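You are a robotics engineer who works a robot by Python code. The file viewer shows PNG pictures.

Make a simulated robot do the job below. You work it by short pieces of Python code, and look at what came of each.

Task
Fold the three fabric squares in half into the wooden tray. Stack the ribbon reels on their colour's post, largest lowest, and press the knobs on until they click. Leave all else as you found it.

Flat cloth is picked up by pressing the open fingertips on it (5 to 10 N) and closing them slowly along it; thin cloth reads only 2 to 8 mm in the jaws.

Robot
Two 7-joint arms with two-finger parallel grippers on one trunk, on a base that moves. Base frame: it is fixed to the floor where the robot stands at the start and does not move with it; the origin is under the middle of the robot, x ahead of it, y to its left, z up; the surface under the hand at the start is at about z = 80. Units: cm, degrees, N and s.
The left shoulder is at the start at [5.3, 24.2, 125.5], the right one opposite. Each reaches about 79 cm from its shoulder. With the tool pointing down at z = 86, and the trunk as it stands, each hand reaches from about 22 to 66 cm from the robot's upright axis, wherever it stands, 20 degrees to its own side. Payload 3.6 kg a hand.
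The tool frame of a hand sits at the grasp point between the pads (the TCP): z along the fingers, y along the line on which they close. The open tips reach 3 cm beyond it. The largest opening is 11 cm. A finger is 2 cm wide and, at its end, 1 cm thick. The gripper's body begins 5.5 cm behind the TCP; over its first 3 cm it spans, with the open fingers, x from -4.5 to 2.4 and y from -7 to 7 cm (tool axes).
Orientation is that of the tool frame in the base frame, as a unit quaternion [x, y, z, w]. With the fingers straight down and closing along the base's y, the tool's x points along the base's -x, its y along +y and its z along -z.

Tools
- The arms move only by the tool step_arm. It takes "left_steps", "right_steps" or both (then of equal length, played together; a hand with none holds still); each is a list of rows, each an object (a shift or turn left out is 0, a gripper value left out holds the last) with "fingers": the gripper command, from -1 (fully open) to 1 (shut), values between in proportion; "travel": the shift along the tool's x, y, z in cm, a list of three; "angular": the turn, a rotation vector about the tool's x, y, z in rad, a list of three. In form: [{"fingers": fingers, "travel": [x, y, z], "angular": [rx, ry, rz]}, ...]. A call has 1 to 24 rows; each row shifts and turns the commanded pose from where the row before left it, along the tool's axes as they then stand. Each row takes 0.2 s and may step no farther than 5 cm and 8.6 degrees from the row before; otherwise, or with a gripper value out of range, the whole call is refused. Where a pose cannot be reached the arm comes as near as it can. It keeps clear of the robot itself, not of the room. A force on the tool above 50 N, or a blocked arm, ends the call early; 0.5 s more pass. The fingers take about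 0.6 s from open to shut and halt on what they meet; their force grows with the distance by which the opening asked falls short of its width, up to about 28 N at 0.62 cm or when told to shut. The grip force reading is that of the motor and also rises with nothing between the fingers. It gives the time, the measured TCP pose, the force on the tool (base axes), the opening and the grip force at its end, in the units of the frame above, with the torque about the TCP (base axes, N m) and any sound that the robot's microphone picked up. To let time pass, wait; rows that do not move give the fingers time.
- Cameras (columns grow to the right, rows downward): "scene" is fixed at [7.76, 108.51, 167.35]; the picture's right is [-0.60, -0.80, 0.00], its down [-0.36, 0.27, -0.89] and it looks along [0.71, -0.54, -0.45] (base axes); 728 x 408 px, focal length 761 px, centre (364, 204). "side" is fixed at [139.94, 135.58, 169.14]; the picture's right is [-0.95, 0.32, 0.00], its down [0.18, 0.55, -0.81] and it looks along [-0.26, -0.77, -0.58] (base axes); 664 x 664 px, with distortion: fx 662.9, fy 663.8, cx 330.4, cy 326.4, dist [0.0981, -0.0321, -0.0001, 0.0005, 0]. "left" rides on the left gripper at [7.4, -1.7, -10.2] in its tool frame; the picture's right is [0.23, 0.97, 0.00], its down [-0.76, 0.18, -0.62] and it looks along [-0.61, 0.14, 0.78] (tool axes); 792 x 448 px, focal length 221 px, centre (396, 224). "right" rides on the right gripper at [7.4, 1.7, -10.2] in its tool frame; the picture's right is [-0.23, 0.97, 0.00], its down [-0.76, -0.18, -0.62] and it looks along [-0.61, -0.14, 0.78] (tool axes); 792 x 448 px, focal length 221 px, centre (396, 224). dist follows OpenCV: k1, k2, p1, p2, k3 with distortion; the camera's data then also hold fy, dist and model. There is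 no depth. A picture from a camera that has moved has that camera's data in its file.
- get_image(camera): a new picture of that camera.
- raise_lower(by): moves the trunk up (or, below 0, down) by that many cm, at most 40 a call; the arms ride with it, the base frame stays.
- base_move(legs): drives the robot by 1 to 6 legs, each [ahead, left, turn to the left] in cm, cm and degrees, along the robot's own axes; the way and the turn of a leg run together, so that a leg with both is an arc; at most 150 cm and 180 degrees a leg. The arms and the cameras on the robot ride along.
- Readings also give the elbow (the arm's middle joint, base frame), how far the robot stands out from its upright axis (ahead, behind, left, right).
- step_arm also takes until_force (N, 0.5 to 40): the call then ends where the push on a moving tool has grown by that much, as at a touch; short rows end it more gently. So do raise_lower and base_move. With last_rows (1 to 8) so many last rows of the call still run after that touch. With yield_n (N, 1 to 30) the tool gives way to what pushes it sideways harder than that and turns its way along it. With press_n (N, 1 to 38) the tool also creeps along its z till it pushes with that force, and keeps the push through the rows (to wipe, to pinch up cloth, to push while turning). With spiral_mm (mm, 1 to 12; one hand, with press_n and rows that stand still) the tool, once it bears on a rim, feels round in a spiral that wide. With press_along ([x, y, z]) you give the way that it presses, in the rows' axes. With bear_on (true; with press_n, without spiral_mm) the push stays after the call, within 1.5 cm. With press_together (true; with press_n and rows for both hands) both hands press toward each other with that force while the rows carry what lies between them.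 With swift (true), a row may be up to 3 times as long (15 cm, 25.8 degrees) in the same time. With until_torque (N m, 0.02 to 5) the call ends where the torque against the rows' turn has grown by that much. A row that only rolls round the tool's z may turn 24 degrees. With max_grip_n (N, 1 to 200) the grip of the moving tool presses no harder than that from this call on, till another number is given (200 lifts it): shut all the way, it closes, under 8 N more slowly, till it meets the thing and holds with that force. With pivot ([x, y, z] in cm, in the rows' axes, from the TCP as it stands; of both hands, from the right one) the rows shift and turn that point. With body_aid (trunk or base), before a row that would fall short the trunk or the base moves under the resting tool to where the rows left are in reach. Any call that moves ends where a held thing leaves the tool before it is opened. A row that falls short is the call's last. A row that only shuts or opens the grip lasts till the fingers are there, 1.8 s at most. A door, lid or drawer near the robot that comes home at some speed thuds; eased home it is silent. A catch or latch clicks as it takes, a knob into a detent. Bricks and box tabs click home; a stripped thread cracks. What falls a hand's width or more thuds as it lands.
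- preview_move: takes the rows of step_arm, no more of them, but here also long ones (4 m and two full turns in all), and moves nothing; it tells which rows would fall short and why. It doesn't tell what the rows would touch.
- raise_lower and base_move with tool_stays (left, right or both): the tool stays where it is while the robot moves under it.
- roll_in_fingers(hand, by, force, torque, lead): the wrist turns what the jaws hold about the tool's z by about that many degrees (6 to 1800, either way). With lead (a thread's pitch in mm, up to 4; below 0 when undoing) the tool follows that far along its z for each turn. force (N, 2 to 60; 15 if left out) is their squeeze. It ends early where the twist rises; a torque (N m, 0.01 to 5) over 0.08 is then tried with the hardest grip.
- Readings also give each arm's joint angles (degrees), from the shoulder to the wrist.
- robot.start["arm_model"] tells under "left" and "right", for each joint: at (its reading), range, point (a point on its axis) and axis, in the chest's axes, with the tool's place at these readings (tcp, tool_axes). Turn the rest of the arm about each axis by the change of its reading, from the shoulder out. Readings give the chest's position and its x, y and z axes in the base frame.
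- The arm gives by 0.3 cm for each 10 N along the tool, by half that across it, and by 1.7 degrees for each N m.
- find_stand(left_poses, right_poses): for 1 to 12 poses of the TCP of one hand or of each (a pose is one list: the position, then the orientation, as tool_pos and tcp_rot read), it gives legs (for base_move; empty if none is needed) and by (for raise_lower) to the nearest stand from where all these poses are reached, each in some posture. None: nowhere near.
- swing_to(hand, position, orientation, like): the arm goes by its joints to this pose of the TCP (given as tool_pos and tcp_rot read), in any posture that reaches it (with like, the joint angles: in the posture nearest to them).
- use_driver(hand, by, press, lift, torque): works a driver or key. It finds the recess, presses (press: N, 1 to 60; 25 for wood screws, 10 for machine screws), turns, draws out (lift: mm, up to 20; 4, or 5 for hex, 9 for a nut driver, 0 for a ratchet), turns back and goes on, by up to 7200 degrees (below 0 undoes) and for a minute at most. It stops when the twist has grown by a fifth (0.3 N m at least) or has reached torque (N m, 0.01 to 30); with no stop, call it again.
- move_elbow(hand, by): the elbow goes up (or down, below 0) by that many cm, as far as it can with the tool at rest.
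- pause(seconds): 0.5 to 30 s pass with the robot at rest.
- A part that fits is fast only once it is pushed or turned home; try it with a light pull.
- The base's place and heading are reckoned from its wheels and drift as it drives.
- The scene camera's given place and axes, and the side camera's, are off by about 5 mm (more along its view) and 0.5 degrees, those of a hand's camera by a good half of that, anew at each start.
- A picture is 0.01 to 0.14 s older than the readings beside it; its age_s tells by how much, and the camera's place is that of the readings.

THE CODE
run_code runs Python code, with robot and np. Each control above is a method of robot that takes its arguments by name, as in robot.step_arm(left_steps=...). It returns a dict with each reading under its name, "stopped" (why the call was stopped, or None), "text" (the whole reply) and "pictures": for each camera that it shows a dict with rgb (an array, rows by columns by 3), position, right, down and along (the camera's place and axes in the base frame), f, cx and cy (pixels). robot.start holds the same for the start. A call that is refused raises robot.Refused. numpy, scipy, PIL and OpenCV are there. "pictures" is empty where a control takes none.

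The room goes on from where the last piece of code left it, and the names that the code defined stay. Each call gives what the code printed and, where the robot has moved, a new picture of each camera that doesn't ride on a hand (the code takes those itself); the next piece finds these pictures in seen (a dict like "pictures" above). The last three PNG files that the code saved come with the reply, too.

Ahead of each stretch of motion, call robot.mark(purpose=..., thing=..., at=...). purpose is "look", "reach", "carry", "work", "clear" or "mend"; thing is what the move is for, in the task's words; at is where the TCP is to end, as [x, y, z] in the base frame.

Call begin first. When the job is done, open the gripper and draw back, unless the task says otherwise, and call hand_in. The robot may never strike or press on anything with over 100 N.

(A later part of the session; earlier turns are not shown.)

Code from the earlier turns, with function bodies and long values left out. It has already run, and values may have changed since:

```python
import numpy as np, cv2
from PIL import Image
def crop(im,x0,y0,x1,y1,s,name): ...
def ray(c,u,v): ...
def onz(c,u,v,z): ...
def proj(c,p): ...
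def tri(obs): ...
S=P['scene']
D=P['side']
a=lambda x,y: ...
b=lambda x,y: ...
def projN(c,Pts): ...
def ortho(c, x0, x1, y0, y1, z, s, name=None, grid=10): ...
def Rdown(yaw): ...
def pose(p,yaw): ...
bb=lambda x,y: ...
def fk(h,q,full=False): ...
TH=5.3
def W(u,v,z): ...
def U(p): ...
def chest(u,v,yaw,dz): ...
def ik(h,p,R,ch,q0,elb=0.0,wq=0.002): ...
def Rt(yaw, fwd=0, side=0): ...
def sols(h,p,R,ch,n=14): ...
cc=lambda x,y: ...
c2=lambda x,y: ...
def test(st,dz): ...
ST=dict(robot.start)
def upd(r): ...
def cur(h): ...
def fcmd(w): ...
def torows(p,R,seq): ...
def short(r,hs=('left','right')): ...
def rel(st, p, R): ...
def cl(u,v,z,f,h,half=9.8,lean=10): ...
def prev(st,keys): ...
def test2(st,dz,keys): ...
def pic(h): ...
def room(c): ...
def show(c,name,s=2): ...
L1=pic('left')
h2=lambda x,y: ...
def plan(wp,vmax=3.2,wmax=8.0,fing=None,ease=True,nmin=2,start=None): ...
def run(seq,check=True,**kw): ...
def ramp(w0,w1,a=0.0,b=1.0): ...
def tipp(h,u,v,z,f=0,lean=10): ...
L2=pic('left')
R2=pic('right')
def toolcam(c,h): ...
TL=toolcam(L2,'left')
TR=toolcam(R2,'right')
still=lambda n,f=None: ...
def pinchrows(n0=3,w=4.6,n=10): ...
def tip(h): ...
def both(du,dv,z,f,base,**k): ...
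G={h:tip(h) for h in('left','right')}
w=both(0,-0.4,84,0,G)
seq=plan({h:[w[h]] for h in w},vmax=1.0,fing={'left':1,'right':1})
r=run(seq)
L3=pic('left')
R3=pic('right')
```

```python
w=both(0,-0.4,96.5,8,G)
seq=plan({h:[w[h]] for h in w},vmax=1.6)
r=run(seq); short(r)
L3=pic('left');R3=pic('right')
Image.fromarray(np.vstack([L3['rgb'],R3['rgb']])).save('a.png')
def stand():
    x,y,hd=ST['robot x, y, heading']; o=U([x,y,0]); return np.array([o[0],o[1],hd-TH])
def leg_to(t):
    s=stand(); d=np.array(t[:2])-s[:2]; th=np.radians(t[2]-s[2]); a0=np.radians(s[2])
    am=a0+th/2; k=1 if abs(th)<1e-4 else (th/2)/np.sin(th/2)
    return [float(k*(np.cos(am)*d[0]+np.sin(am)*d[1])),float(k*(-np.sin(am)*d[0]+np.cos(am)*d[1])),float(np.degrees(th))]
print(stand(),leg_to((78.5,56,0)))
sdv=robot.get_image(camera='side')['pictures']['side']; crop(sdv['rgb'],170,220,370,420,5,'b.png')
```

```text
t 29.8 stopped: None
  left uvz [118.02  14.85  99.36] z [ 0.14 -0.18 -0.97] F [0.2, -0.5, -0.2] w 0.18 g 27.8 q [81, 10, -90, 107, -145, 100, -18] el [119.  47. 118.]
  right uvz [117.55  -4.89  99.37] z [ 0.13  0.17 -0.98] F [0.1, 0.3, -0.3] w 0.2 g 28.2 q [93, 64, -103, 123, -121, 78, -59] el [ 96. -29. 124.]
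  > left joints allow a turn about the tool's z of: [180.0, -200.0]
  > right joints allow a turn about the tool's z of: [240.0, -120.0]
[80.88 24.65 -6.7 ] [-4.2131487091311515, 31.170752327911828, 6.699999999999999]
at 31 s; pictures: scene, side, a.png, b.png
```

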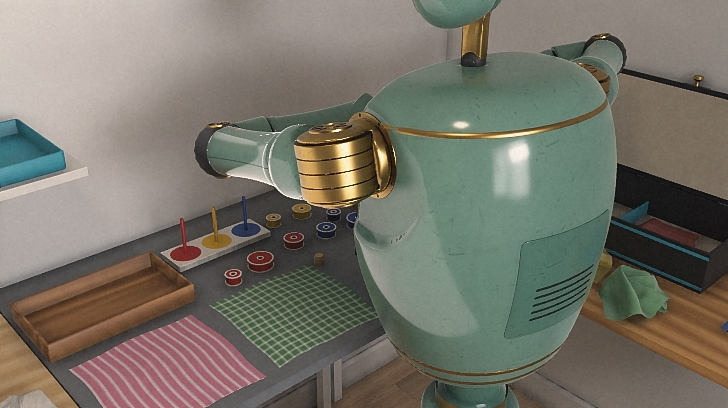

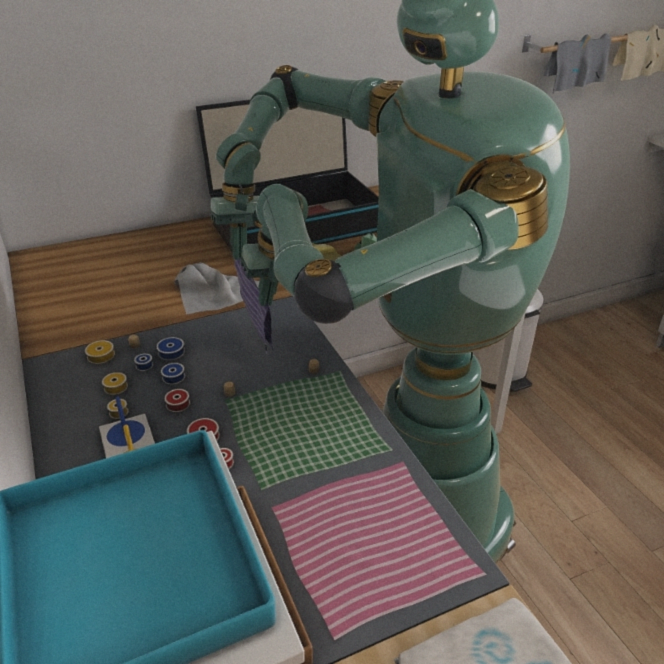

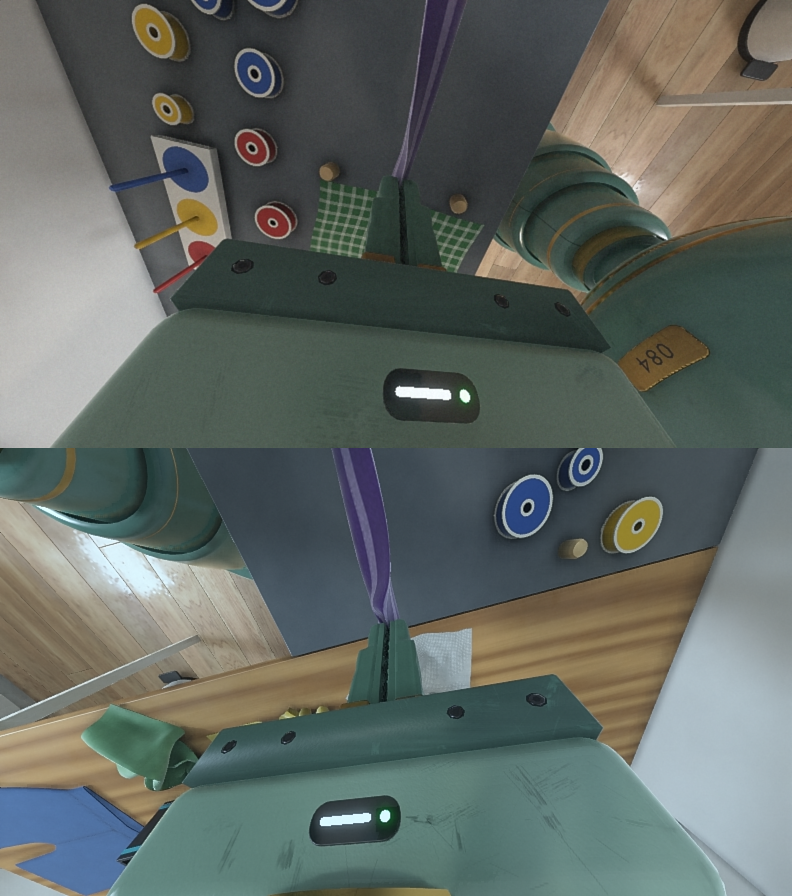

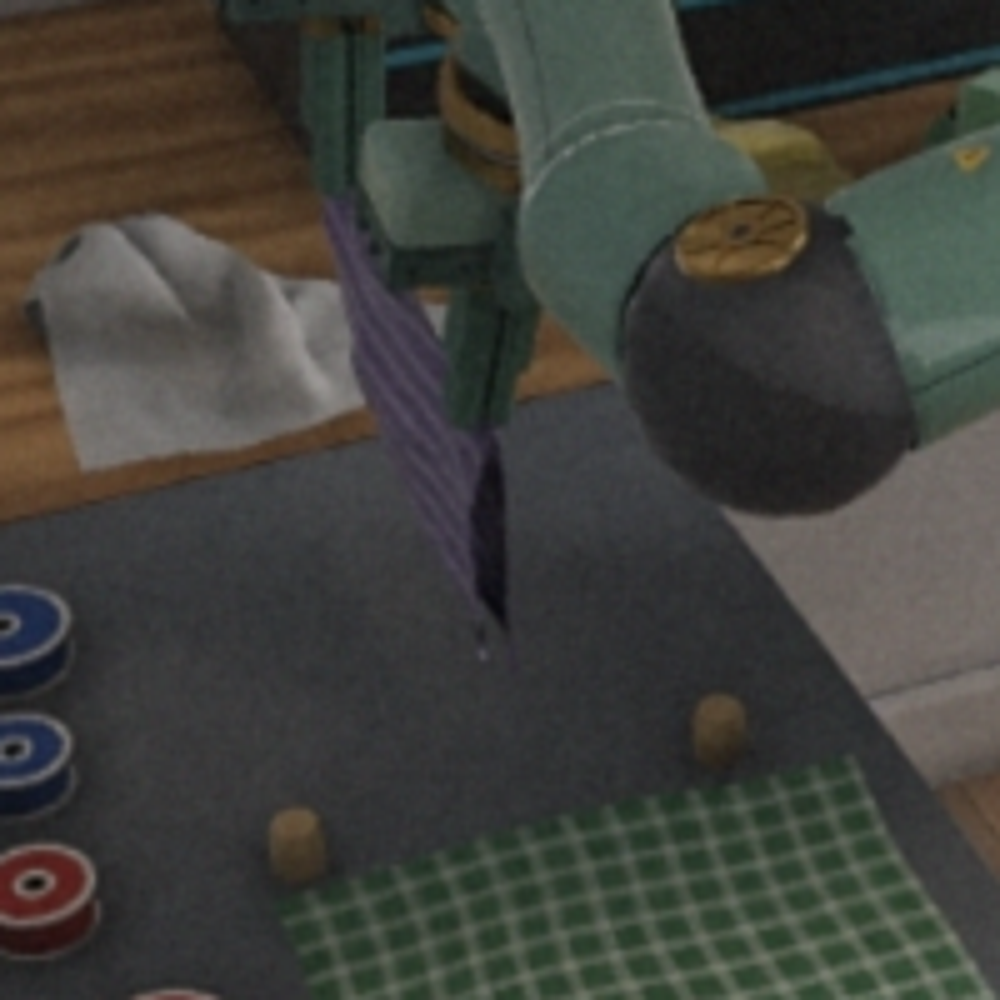

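```python
Dr=room(D);Sr=room(S)
print([ (proj(Dr,p)-[170,220])*5 for p in ([119.4,15.5,96.5],[119,18.3,85.5],[119,18.3,84.5])])
L4,R4=L3,R3
robot.mark(purpose='carry',thing='purple fabric square',at=W(119,31,99).tolist())
r=upd(robot.base_move(legs=[leg_to((78.5,56,0))])); short(r); print(stand())
L5=pic('left');R5=pic('right'); show(L5,'a.png');show(R5,'b.png')
A1=ortho(L5,100,160,15,85,80.1,12,None,5);A2=ortho(R5,100,160,-5,55,80.1,12,None,5)
Image.fromarray(np.hstack([A1,A2])).save('c.png')
```

```text
[array([470.34, 405.62]), array([517.43, 661.34]), array([518.62, 680.5 ])]
t 34.1 stopped: None
  left uvz [116.77  49.78  99.35] z [ 0.16 -0.16 -0.97] F [0.6, -0.5, 0.0] w 0.18 g 28.2 q [81, 10, -90, 107, -145, 100, -18] el [114.  82. 118.]
  right uvz [118.36  30.07  99.39] z [ 0.11  0.19 -0.98] F [-0.1, 0.3, -0.2] w 0.2 g 27.7 q [93, 64, -103, 123, -121, 78, -59] el [ 99.   4. 124.]
[78.56 55.78 -0.5 ]
at 34 s; pictures: scene, side, a.png, b.png, c.png
```

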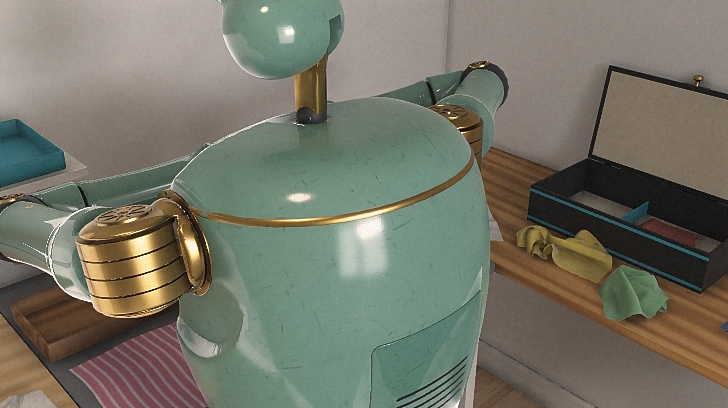

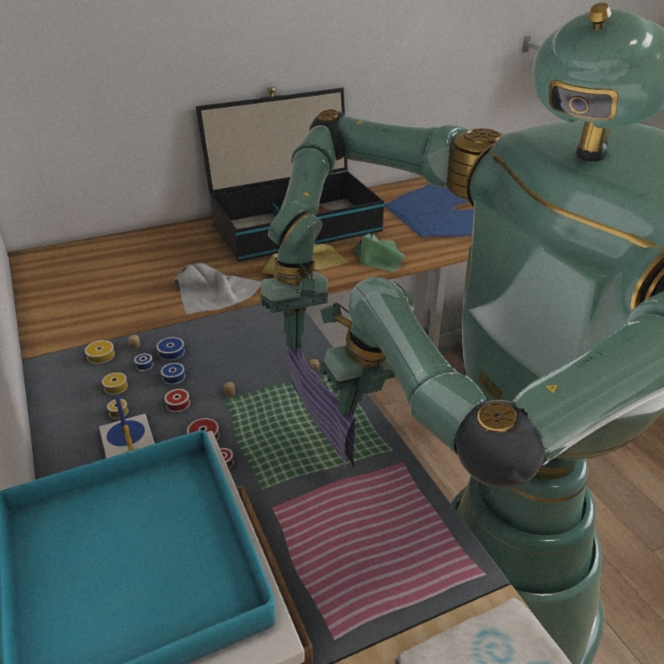

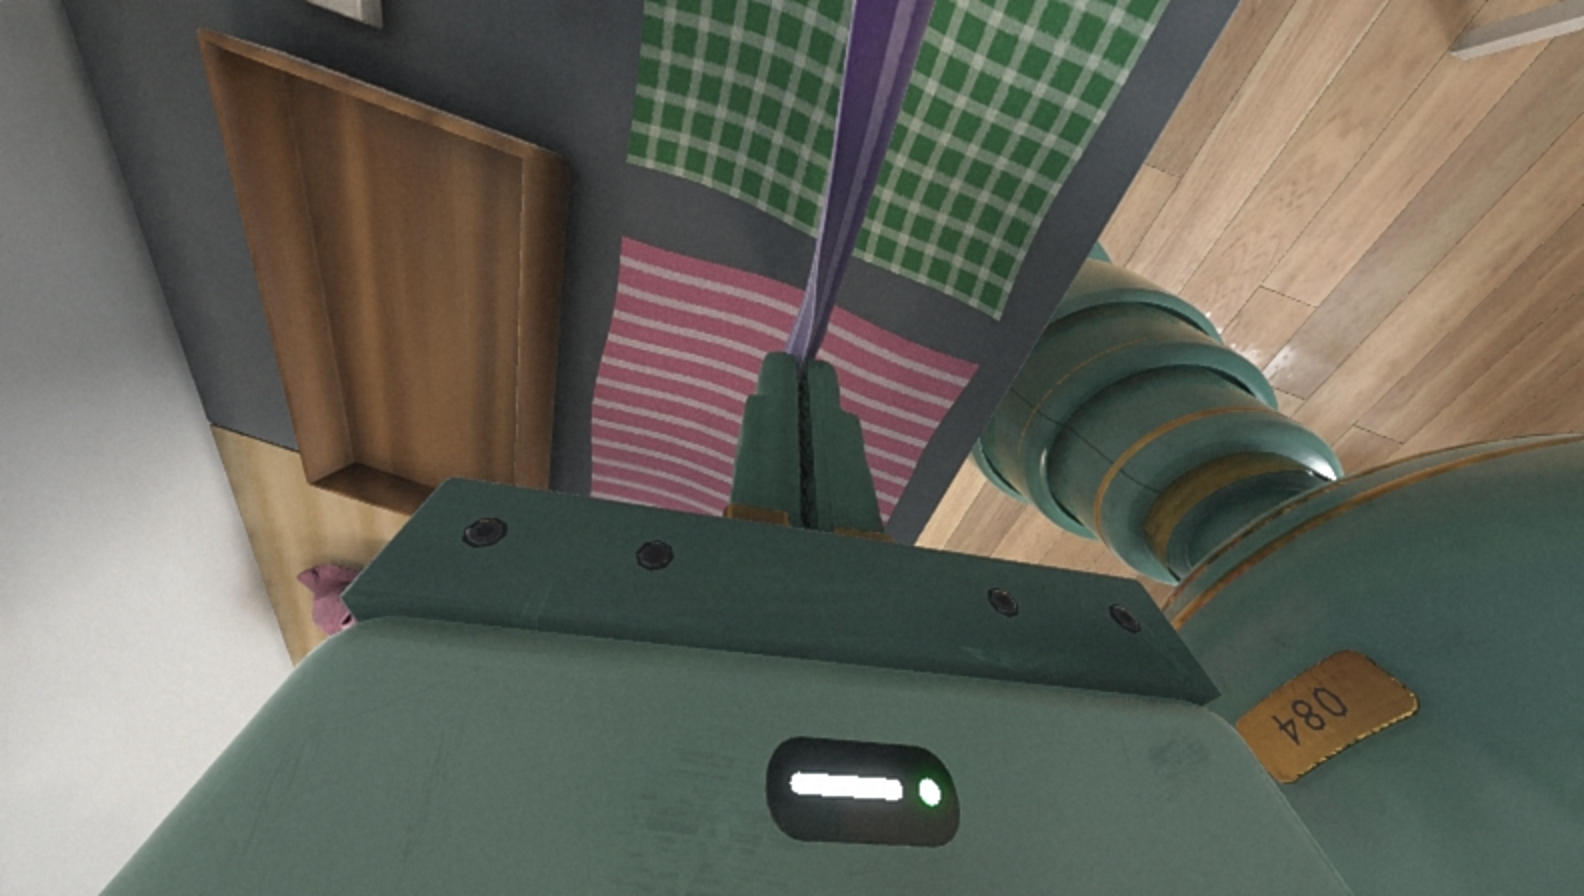

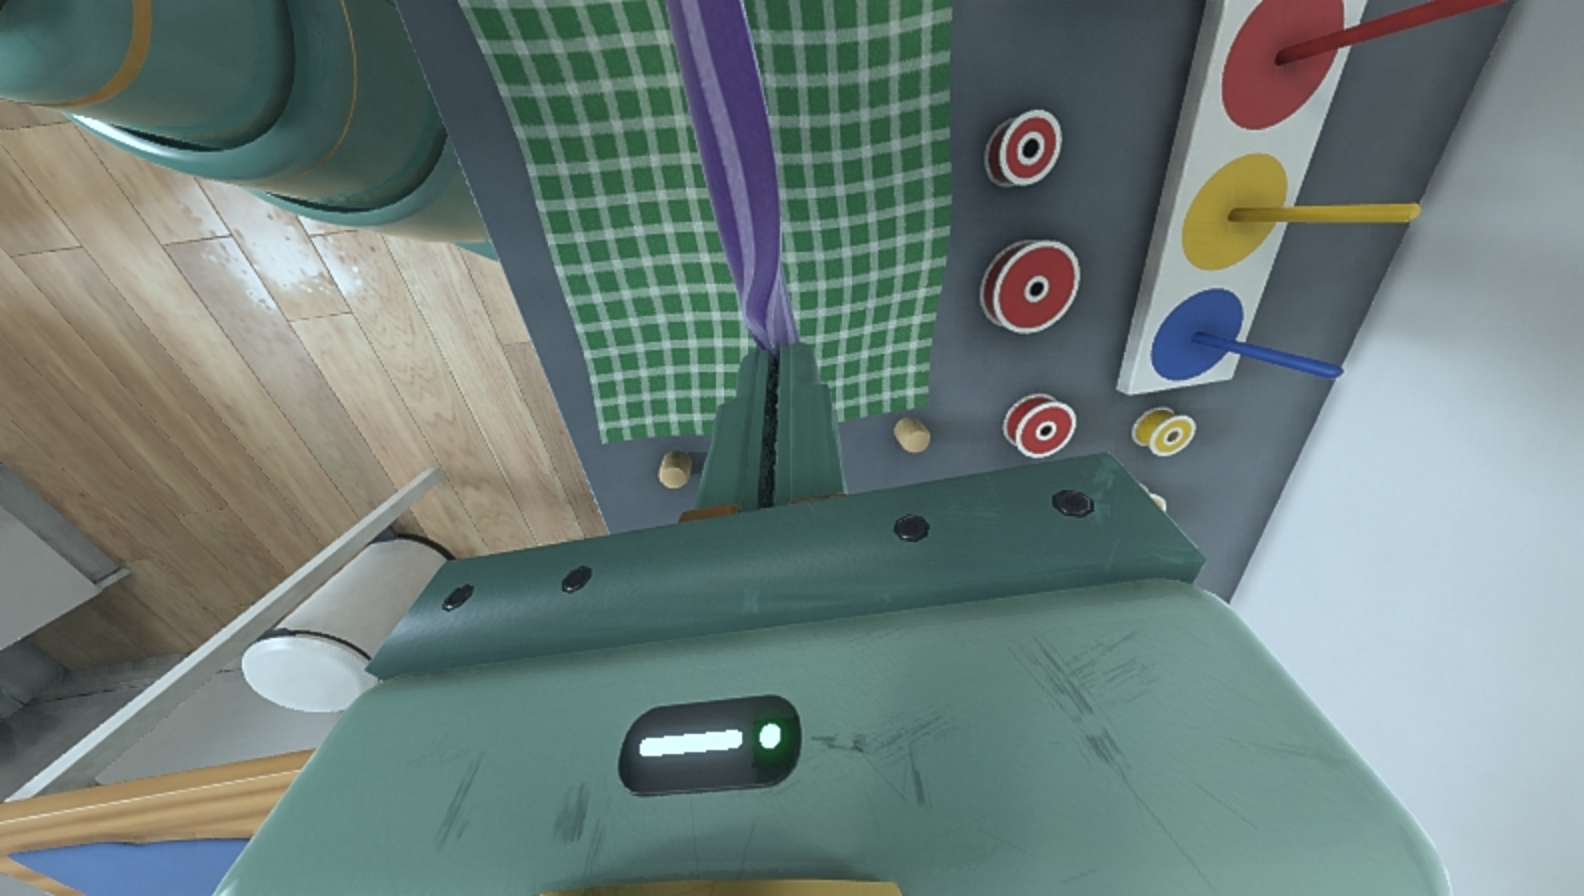

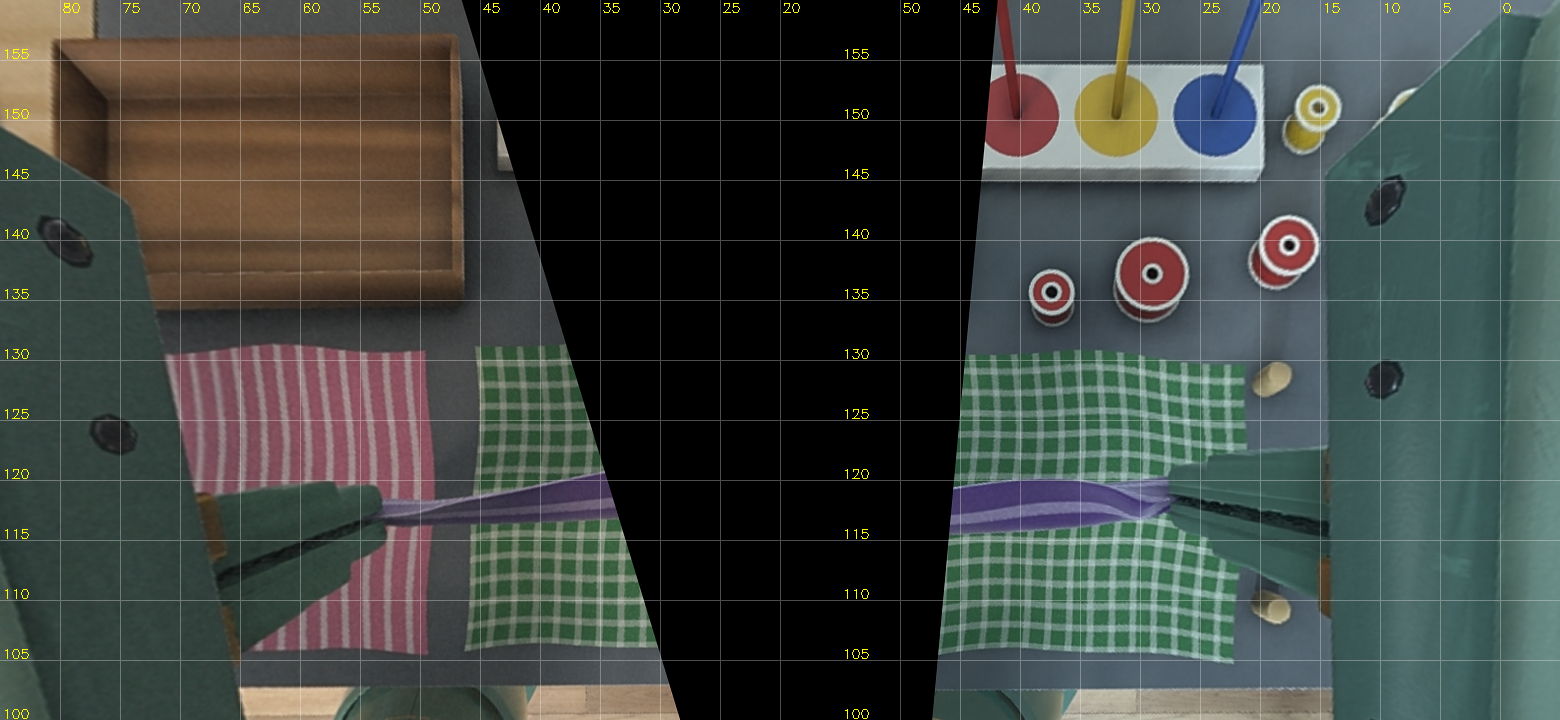

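```python
for nm,q in [('FR',(199,28)),('NR',(553,154)),('FL',(309,484))]: print(nm,onz(L5,*h2(*q),84.1))
print('floor FL',onz(L5,*h2(353,462),80.5))
SEP=np.linalg.norm(tip('left')-tip('right')); print(SEP)
def lay(u,v,z,f,sep=None,du=0.55):
    sep=sep or SEP
    return {'left':tipp('left',u,v+sep/2,z,f),'right':tipp('right',u-du,v-sep/2,z-0.1,f)}
def wps(keys,**k):
    L=[lay(*x,**k) for x in keys]; return {h:[l[h] for l in L] for h in('left','right')}
SEP=18.7
IN=[(126,56,97,18),(135,61.2,96.8,31),(140,61.2,95.6,40),(144,61.2,93.9,46),(149.9,61.2,92.5,53)]
DOWN=[(149.2,61.2,91.2,51),(146.3,61.2,88.4,45),(142.8,61.2,85.3,36),(139.4,61.2,82.6,28)]
w=wps(IN+DOWN)
print(robot.preview_move(**{h+'_steps':torows(*cur(h),[(p,R,None) for p,R in w[h]]) for h in w})['text'])
seq=plan(wps(IN),vmax=2.4); print(len(seq['left']))
def shelfgap(seq):
    out=[]
    for p,R,f in seq['left']:
        pts=[p+R@np.array([x,y,z]) for x in(-4.5,2.6) for y in(-5.6,5.6) for z in(-5.5,-11.5)]+[p+R@np.array([10,-3.2,-13])]
        d=lambda q:np.hypot(max(140.5-q[0],0),max(110-q[2],0))
        out.append(min(min(d(q) for q in pts),d(p-19*R[:,2])-5.5))
    return np.round(out,1)
print(shelfgap(seq))
print(robot.preview_move(**{h+'_steps':torows(*cur(h),seq[h]) for h in seq})['text'])
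```

```text
FR [151.81  46.57  84.1 ]
NR [133.25  46.18  84.1 ]
FL [151.43  75.86  84.1 ]
floor FL [151.37  75.74  80.5 ]
18.7270177193953
every row is in reach
20
[18.9 18.1 17.3 16.5 15.7 14.9 13.9 12.8 11.5 10.1  8.7  7.3  5.8  4.8  4.5  4.   3.5  3.2  3.7  3.6]
every row is in reach
at 34 s; pictures: scene, side
```

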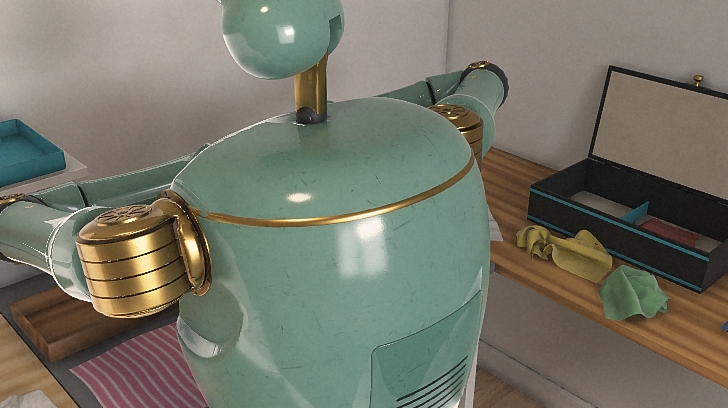

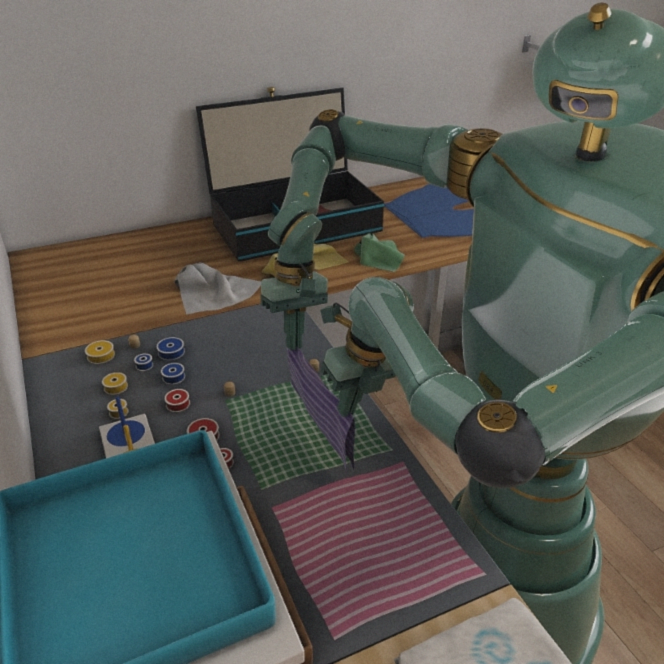

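```python
robot.mark(purpose='carry',thing='purple fabric square',at=W(*lay(139.4,61.2,82.6,28)['right'][0]).tolist())
seq=plan(wps(IN[:4]),vmax=2.4)
r=run(seq); short(r)
L6=pic('left');R6=pic('right'); show(L6,'a.png');show(R6,'b.png')
sdv=robot.get_image(camera='side')['pictures']['side']; crop(sdv['rgb'],130,300,430,620,4,'c.png')
```

```text
t 38.7 stopped: None
  left uvz [141.86  71.14  95.95] z [ 0.71 -0.17 -0.68] F [0.0, -0.8, 0.8] w 0.18 g 28.5 q [72, 36, -87, 88, -162, 55, -37] el [109.  95. 115.]
  right uvz [141.32  51.41  95.84] z [ 0.71  0.18 -0.68] F [0.1, 0.3, -0.2] w 0.2 g 27.8 q [80, 17, -99, 78, -164, 59, -24] el [113.  25. 117.]
  > left joints allow a turn about the tool's z of: [200.0, -220.0]
  > right joints allow a turn about the tool's z of: [190.0, -200.0]
at 39 s; pictures: scene, side, a.png, b.png, c.png
```

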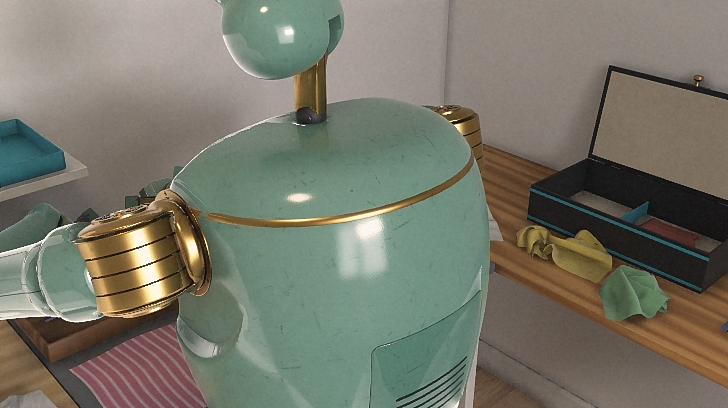

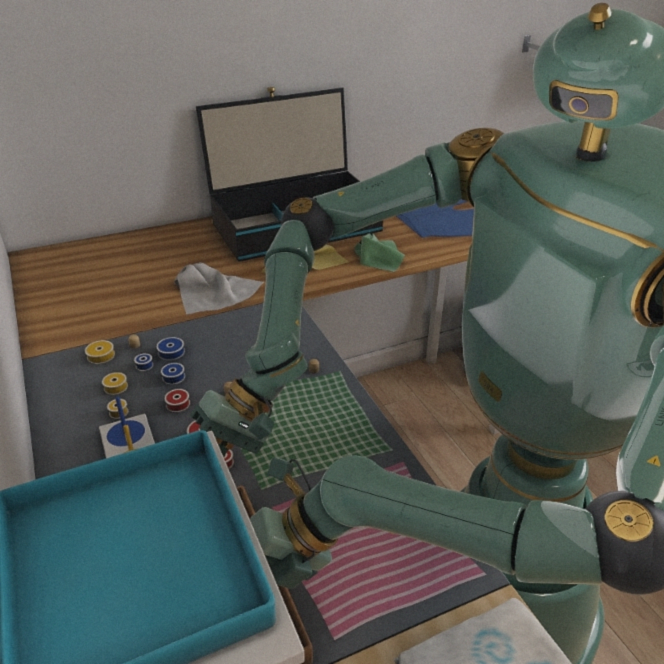

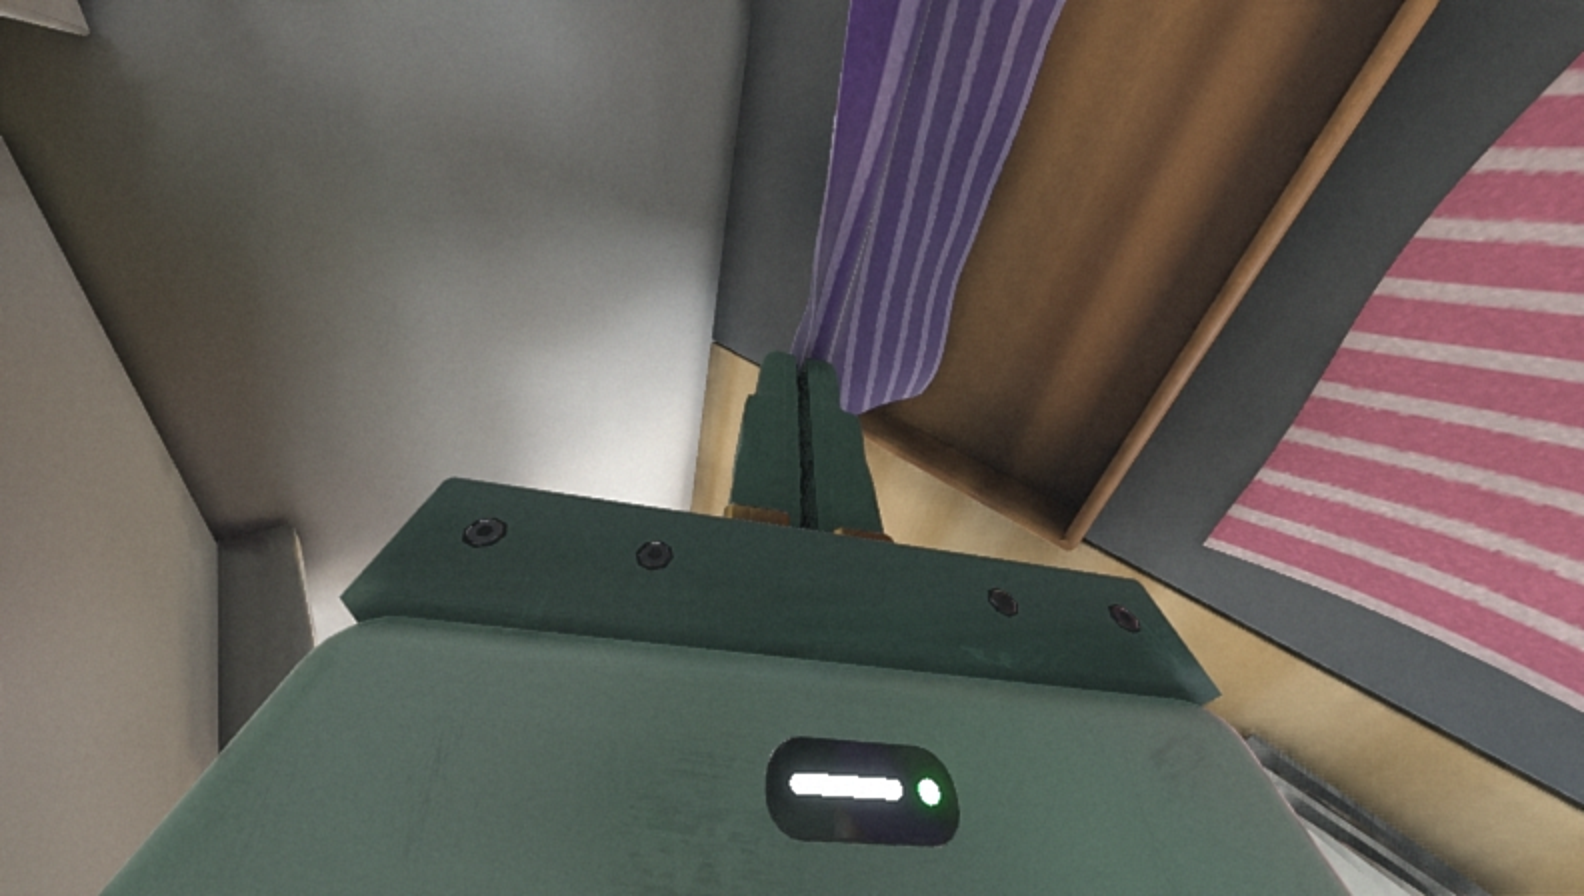

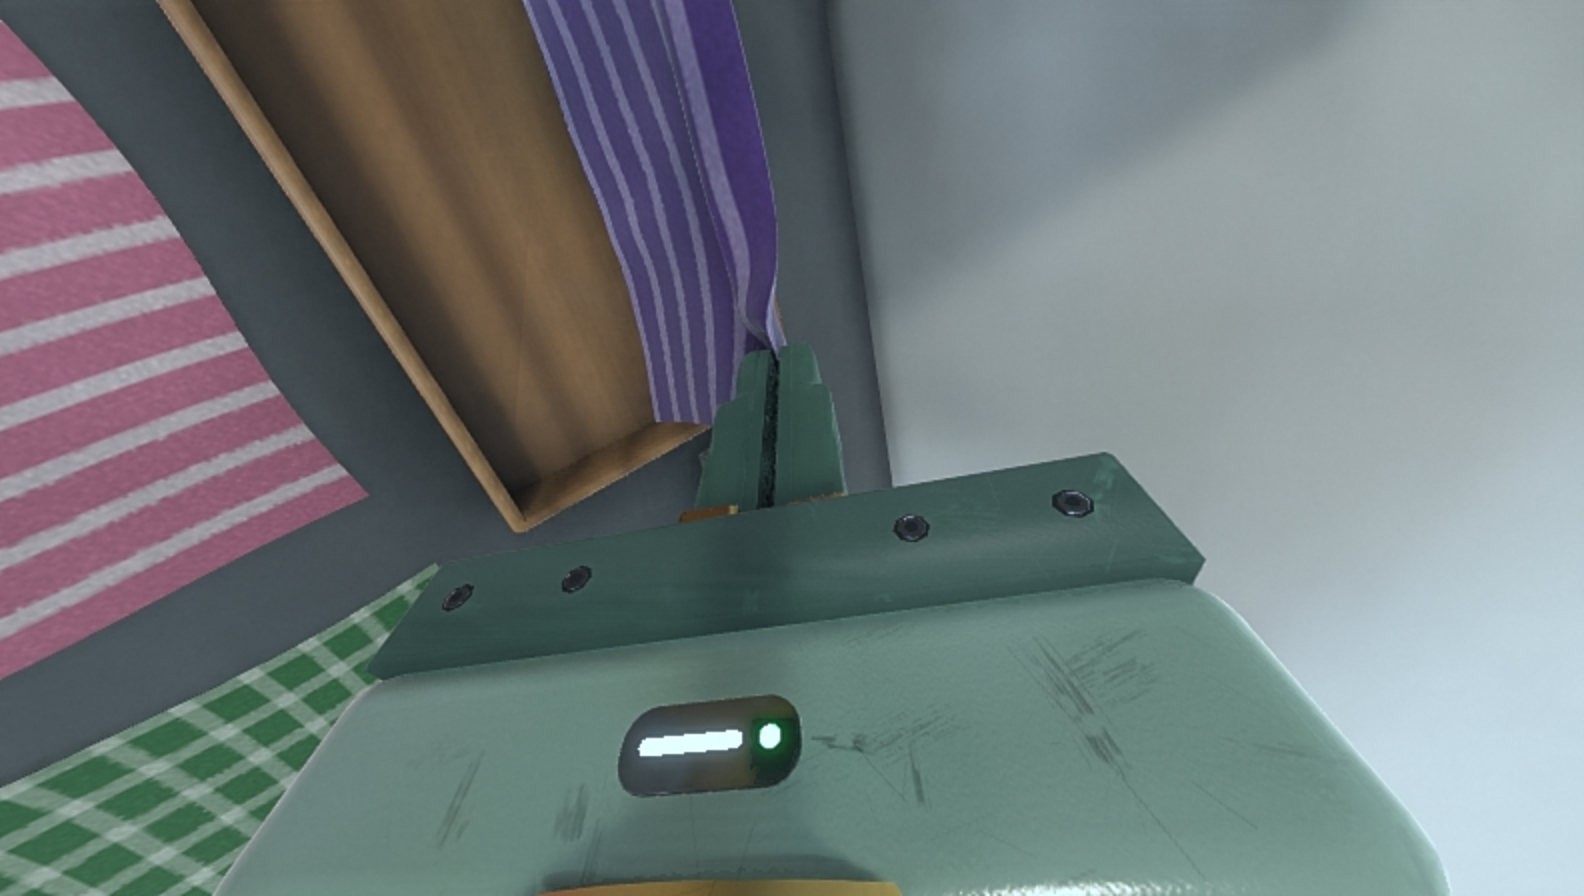

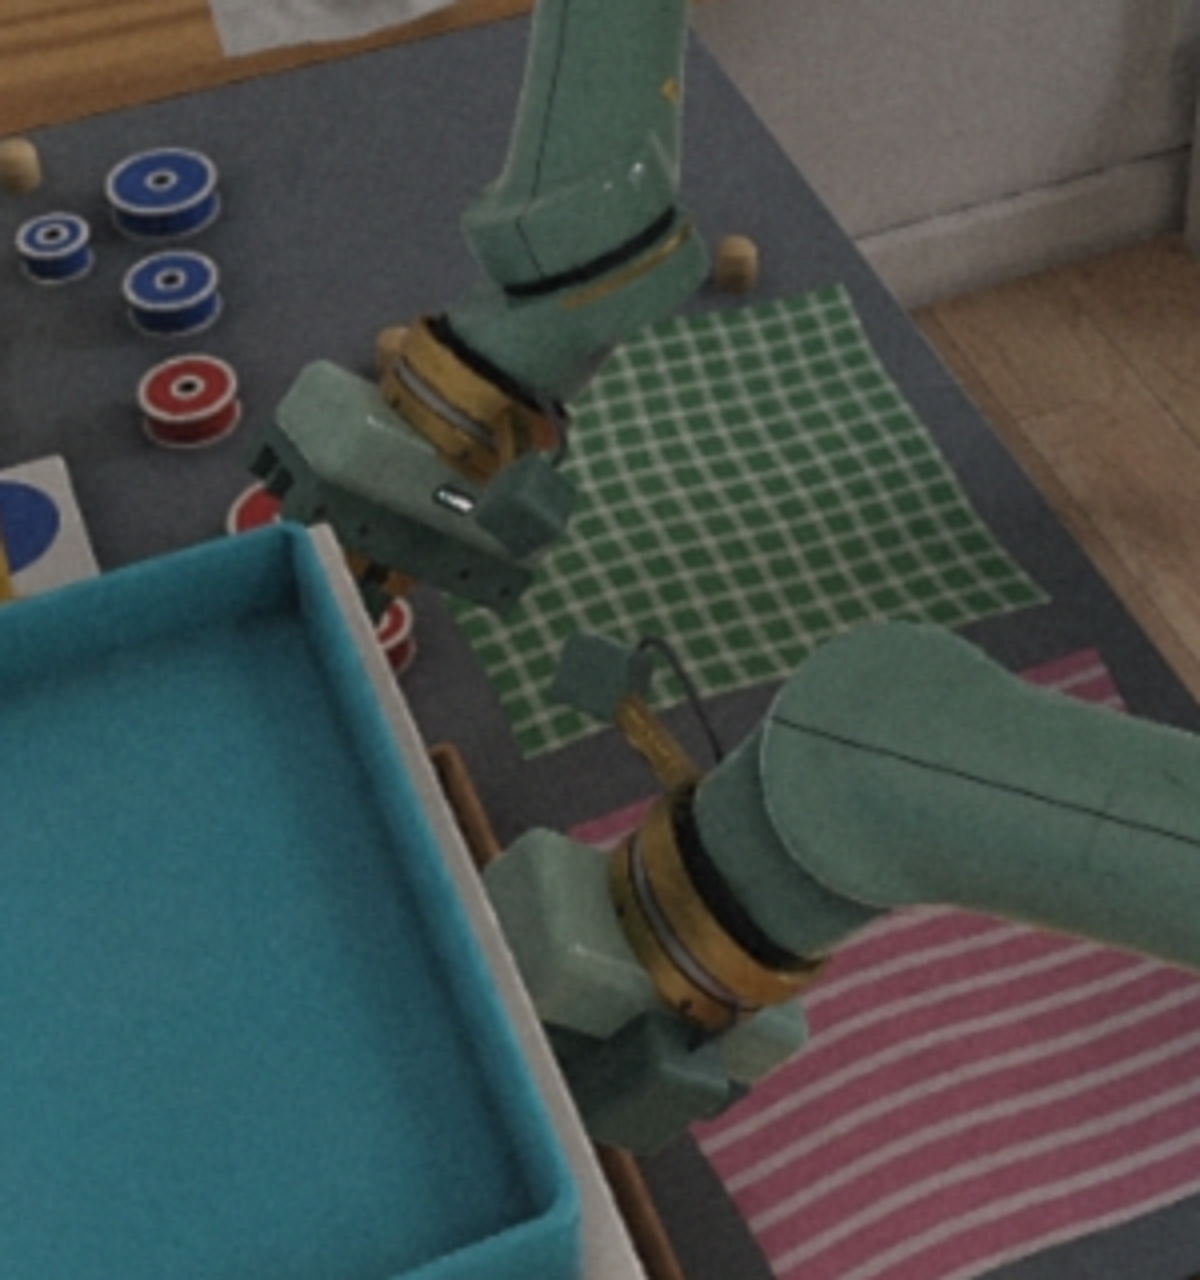

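```python
def onax(c,px,ax,val):
    o,d=ray(c,*px); return o+d*(val-o[ax])/d[ax]
print('shelf underside at wall',onax(L6,h2(0,135),0,162.3),onax(L6,h2(218,540),0,162.3), 'wall foot',onz(L6,*h2(714,342),80))
for v in (73,73.6,74.2): print('hem L',onax(L6,h2(925,392),1,v))
for v in (48.4,49,49.6): print('hem R',onax(R6,h2(653,421),1,v))
print('rim NL',tri([(L6,*h2(1071,547)),(L1,*h2(1238,517))]),'rim NR(R)',onz(R6,*h2(521,532),83.8), 'floor NR(R)',onz(R6,*h2(515,487),80.5))
```

```text
shelf underside at wall [162.3   68.86 109.58] [162.3   84.42 109.3 ] wall foot [165.1   77.15  80.  ]
hem L [144.74  73.    80.87]
hem L [145.54  73.6   78.89]
hem L [146.34  74.2   76.92]
hem R [142.61  48.4   81.92]
hem R [142.01  49.    83.59]
hem R [141.4   49.6   85.26]
rim NL (array([134.29,  75.97,  83.83]), [0.40371444204091705, 0.4037144420409078]) rim NR(R) [134.44  47.18  83.8 ] floor NR(R) [135.3  48.   80.5]
at 39 s; pictures: none, as the robot has not moved
```

```python
seq1=plan(wps([(150.1,61.2,92.6,53)]),vmax=1.5)
e={h:seq1[h][-1][:2] for h in seq1}
seq2=plan(wps([(149.5,61.2,91.2,51),(146.6,61.2,88.4,45)]),vmax=1.0,start=e)
seq={h:seq1[h]+[seq1[h][-1]]+seq2[h] for h in seq1}; print(len(seq['left']),shelfgap(seq))
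r=run(seq); short(r)
L7=pic('left');R7=pic('right'); show(L7,'a.png');show(R7,'b.png')
```

```text
14 [3.4 3.1 3.1 3.4 3.6 3.4 3.4 3.5 3.8 4.2 4.6 5.  5.5 5.7]
t 43.3 stopped: None
  left uvz [144.52  71.09  90.68] z [ 0.7  -0.18 -0.7 ] F [0.4, -1.2, 0.8] w 0.18 g 28.3 q [72, 29, -92, 72, -156, 42, -34] el [111.  92. 114.]
  right uvz [143.94  51.28  90.47] z [ 0.7   0.17 -0.69] F [0.1, 0.4, -0.1] w 0.2 g 28.0 q [79, 9, -108, 62, -156, 45, -18] el [113.  28. 116.]
  > left joints allow a turn about the tool's z of: [200.0, -230.0]
  > right joints allow a turn about the tool's z of: [200.0, -190.0]
at 44 s; pictures: scene, side, a.png, b.png
```

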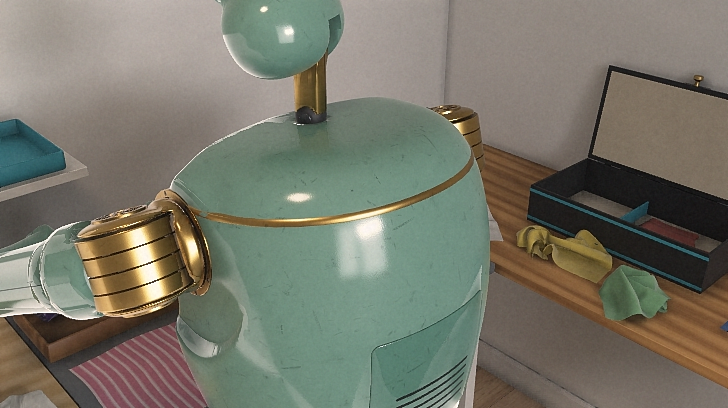

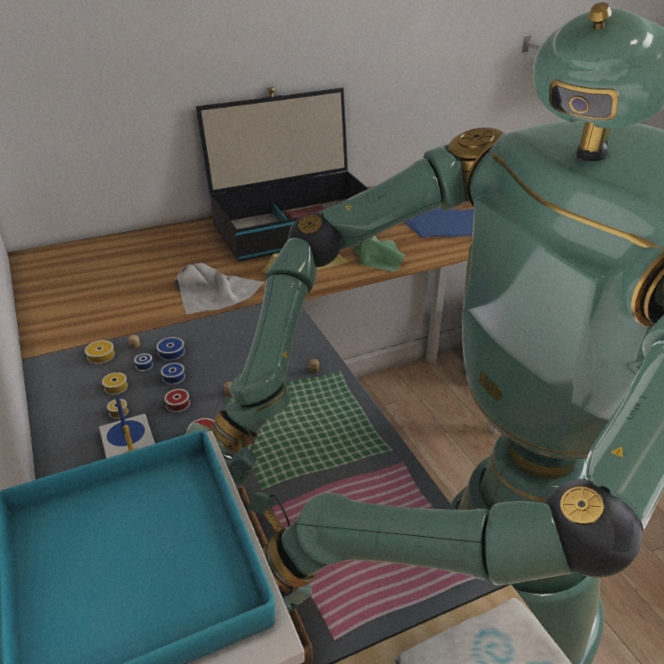

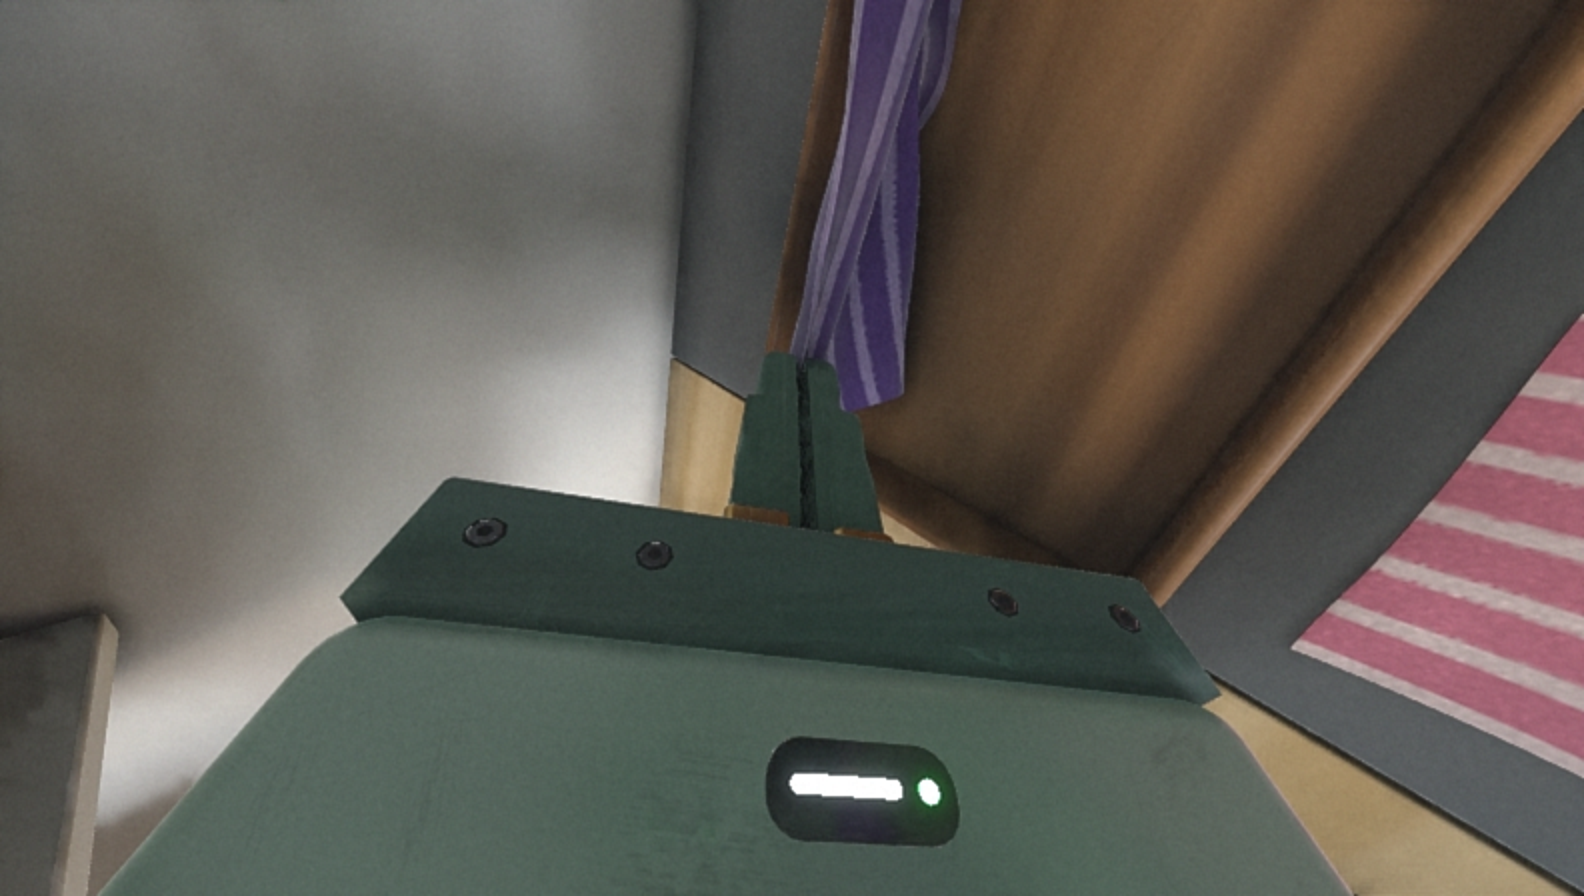

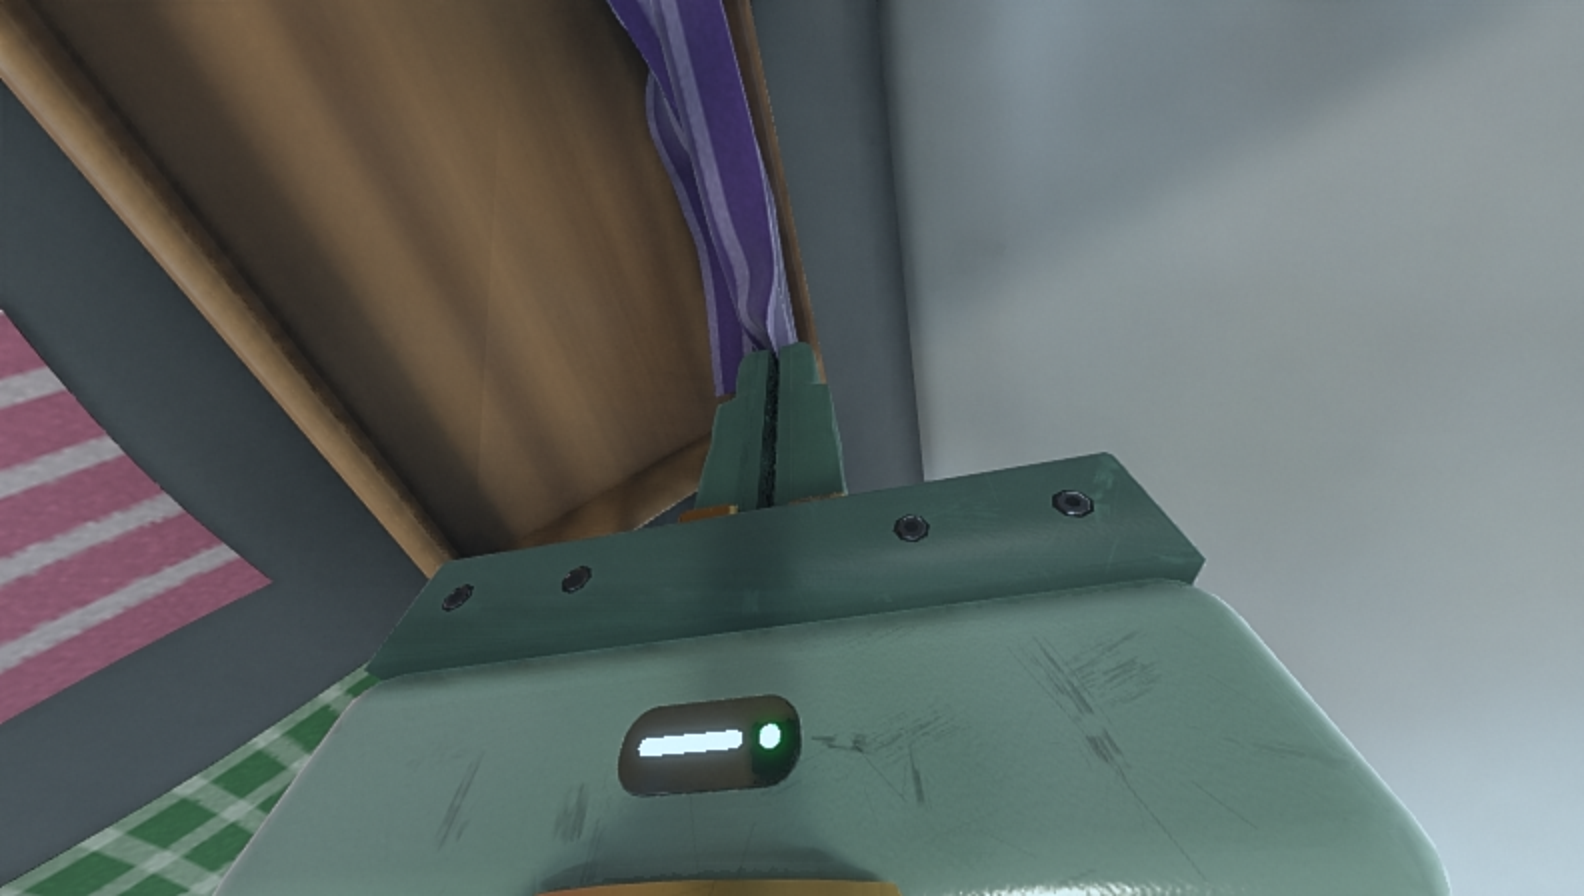

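```python
for q in [(720,395),(700,250),(650,110),(610,0)]: print('R',onz(R7,*h2(*q),80.7),onz(R7,*h2(*q),82.5))
for q in [(903,395),(918,200),(950,70),(960,0)]: print('L',onz(L7,*h2(*q),80.7),onz(L7,*h2(*q),82.5))
crop(L7['rgb'],370,0,510,230,5,'a.png');crop(R7['rgb'],290,0,430,230,5,'b.png')
```

```text
R [147.29  49.45  80.7 ] [146.33  50.13  82.5 ]
R [148.63  56.04  80.7 ] [147.54  56.1   82.5 ]
R [148.29  61.28  80.7 ] [147.23  60.84  82.5 ]
R [148.05  64.52  80.7 ] [147.01  63.78  82.5 ]
L [146.06  71.86  80.7 ] [145.28  71.27  82.5 ]
L [148.45  63.93  80.7 ] [147.45  64.08  82.5 ]
L [148.82  59.56  80.7 ] [147.78  60.13  82.5 ]
L [149.28  57.53  80.7 ] [148.2   58.29  82.5 ]
at 44 s; pictures: a.png, b.png
```

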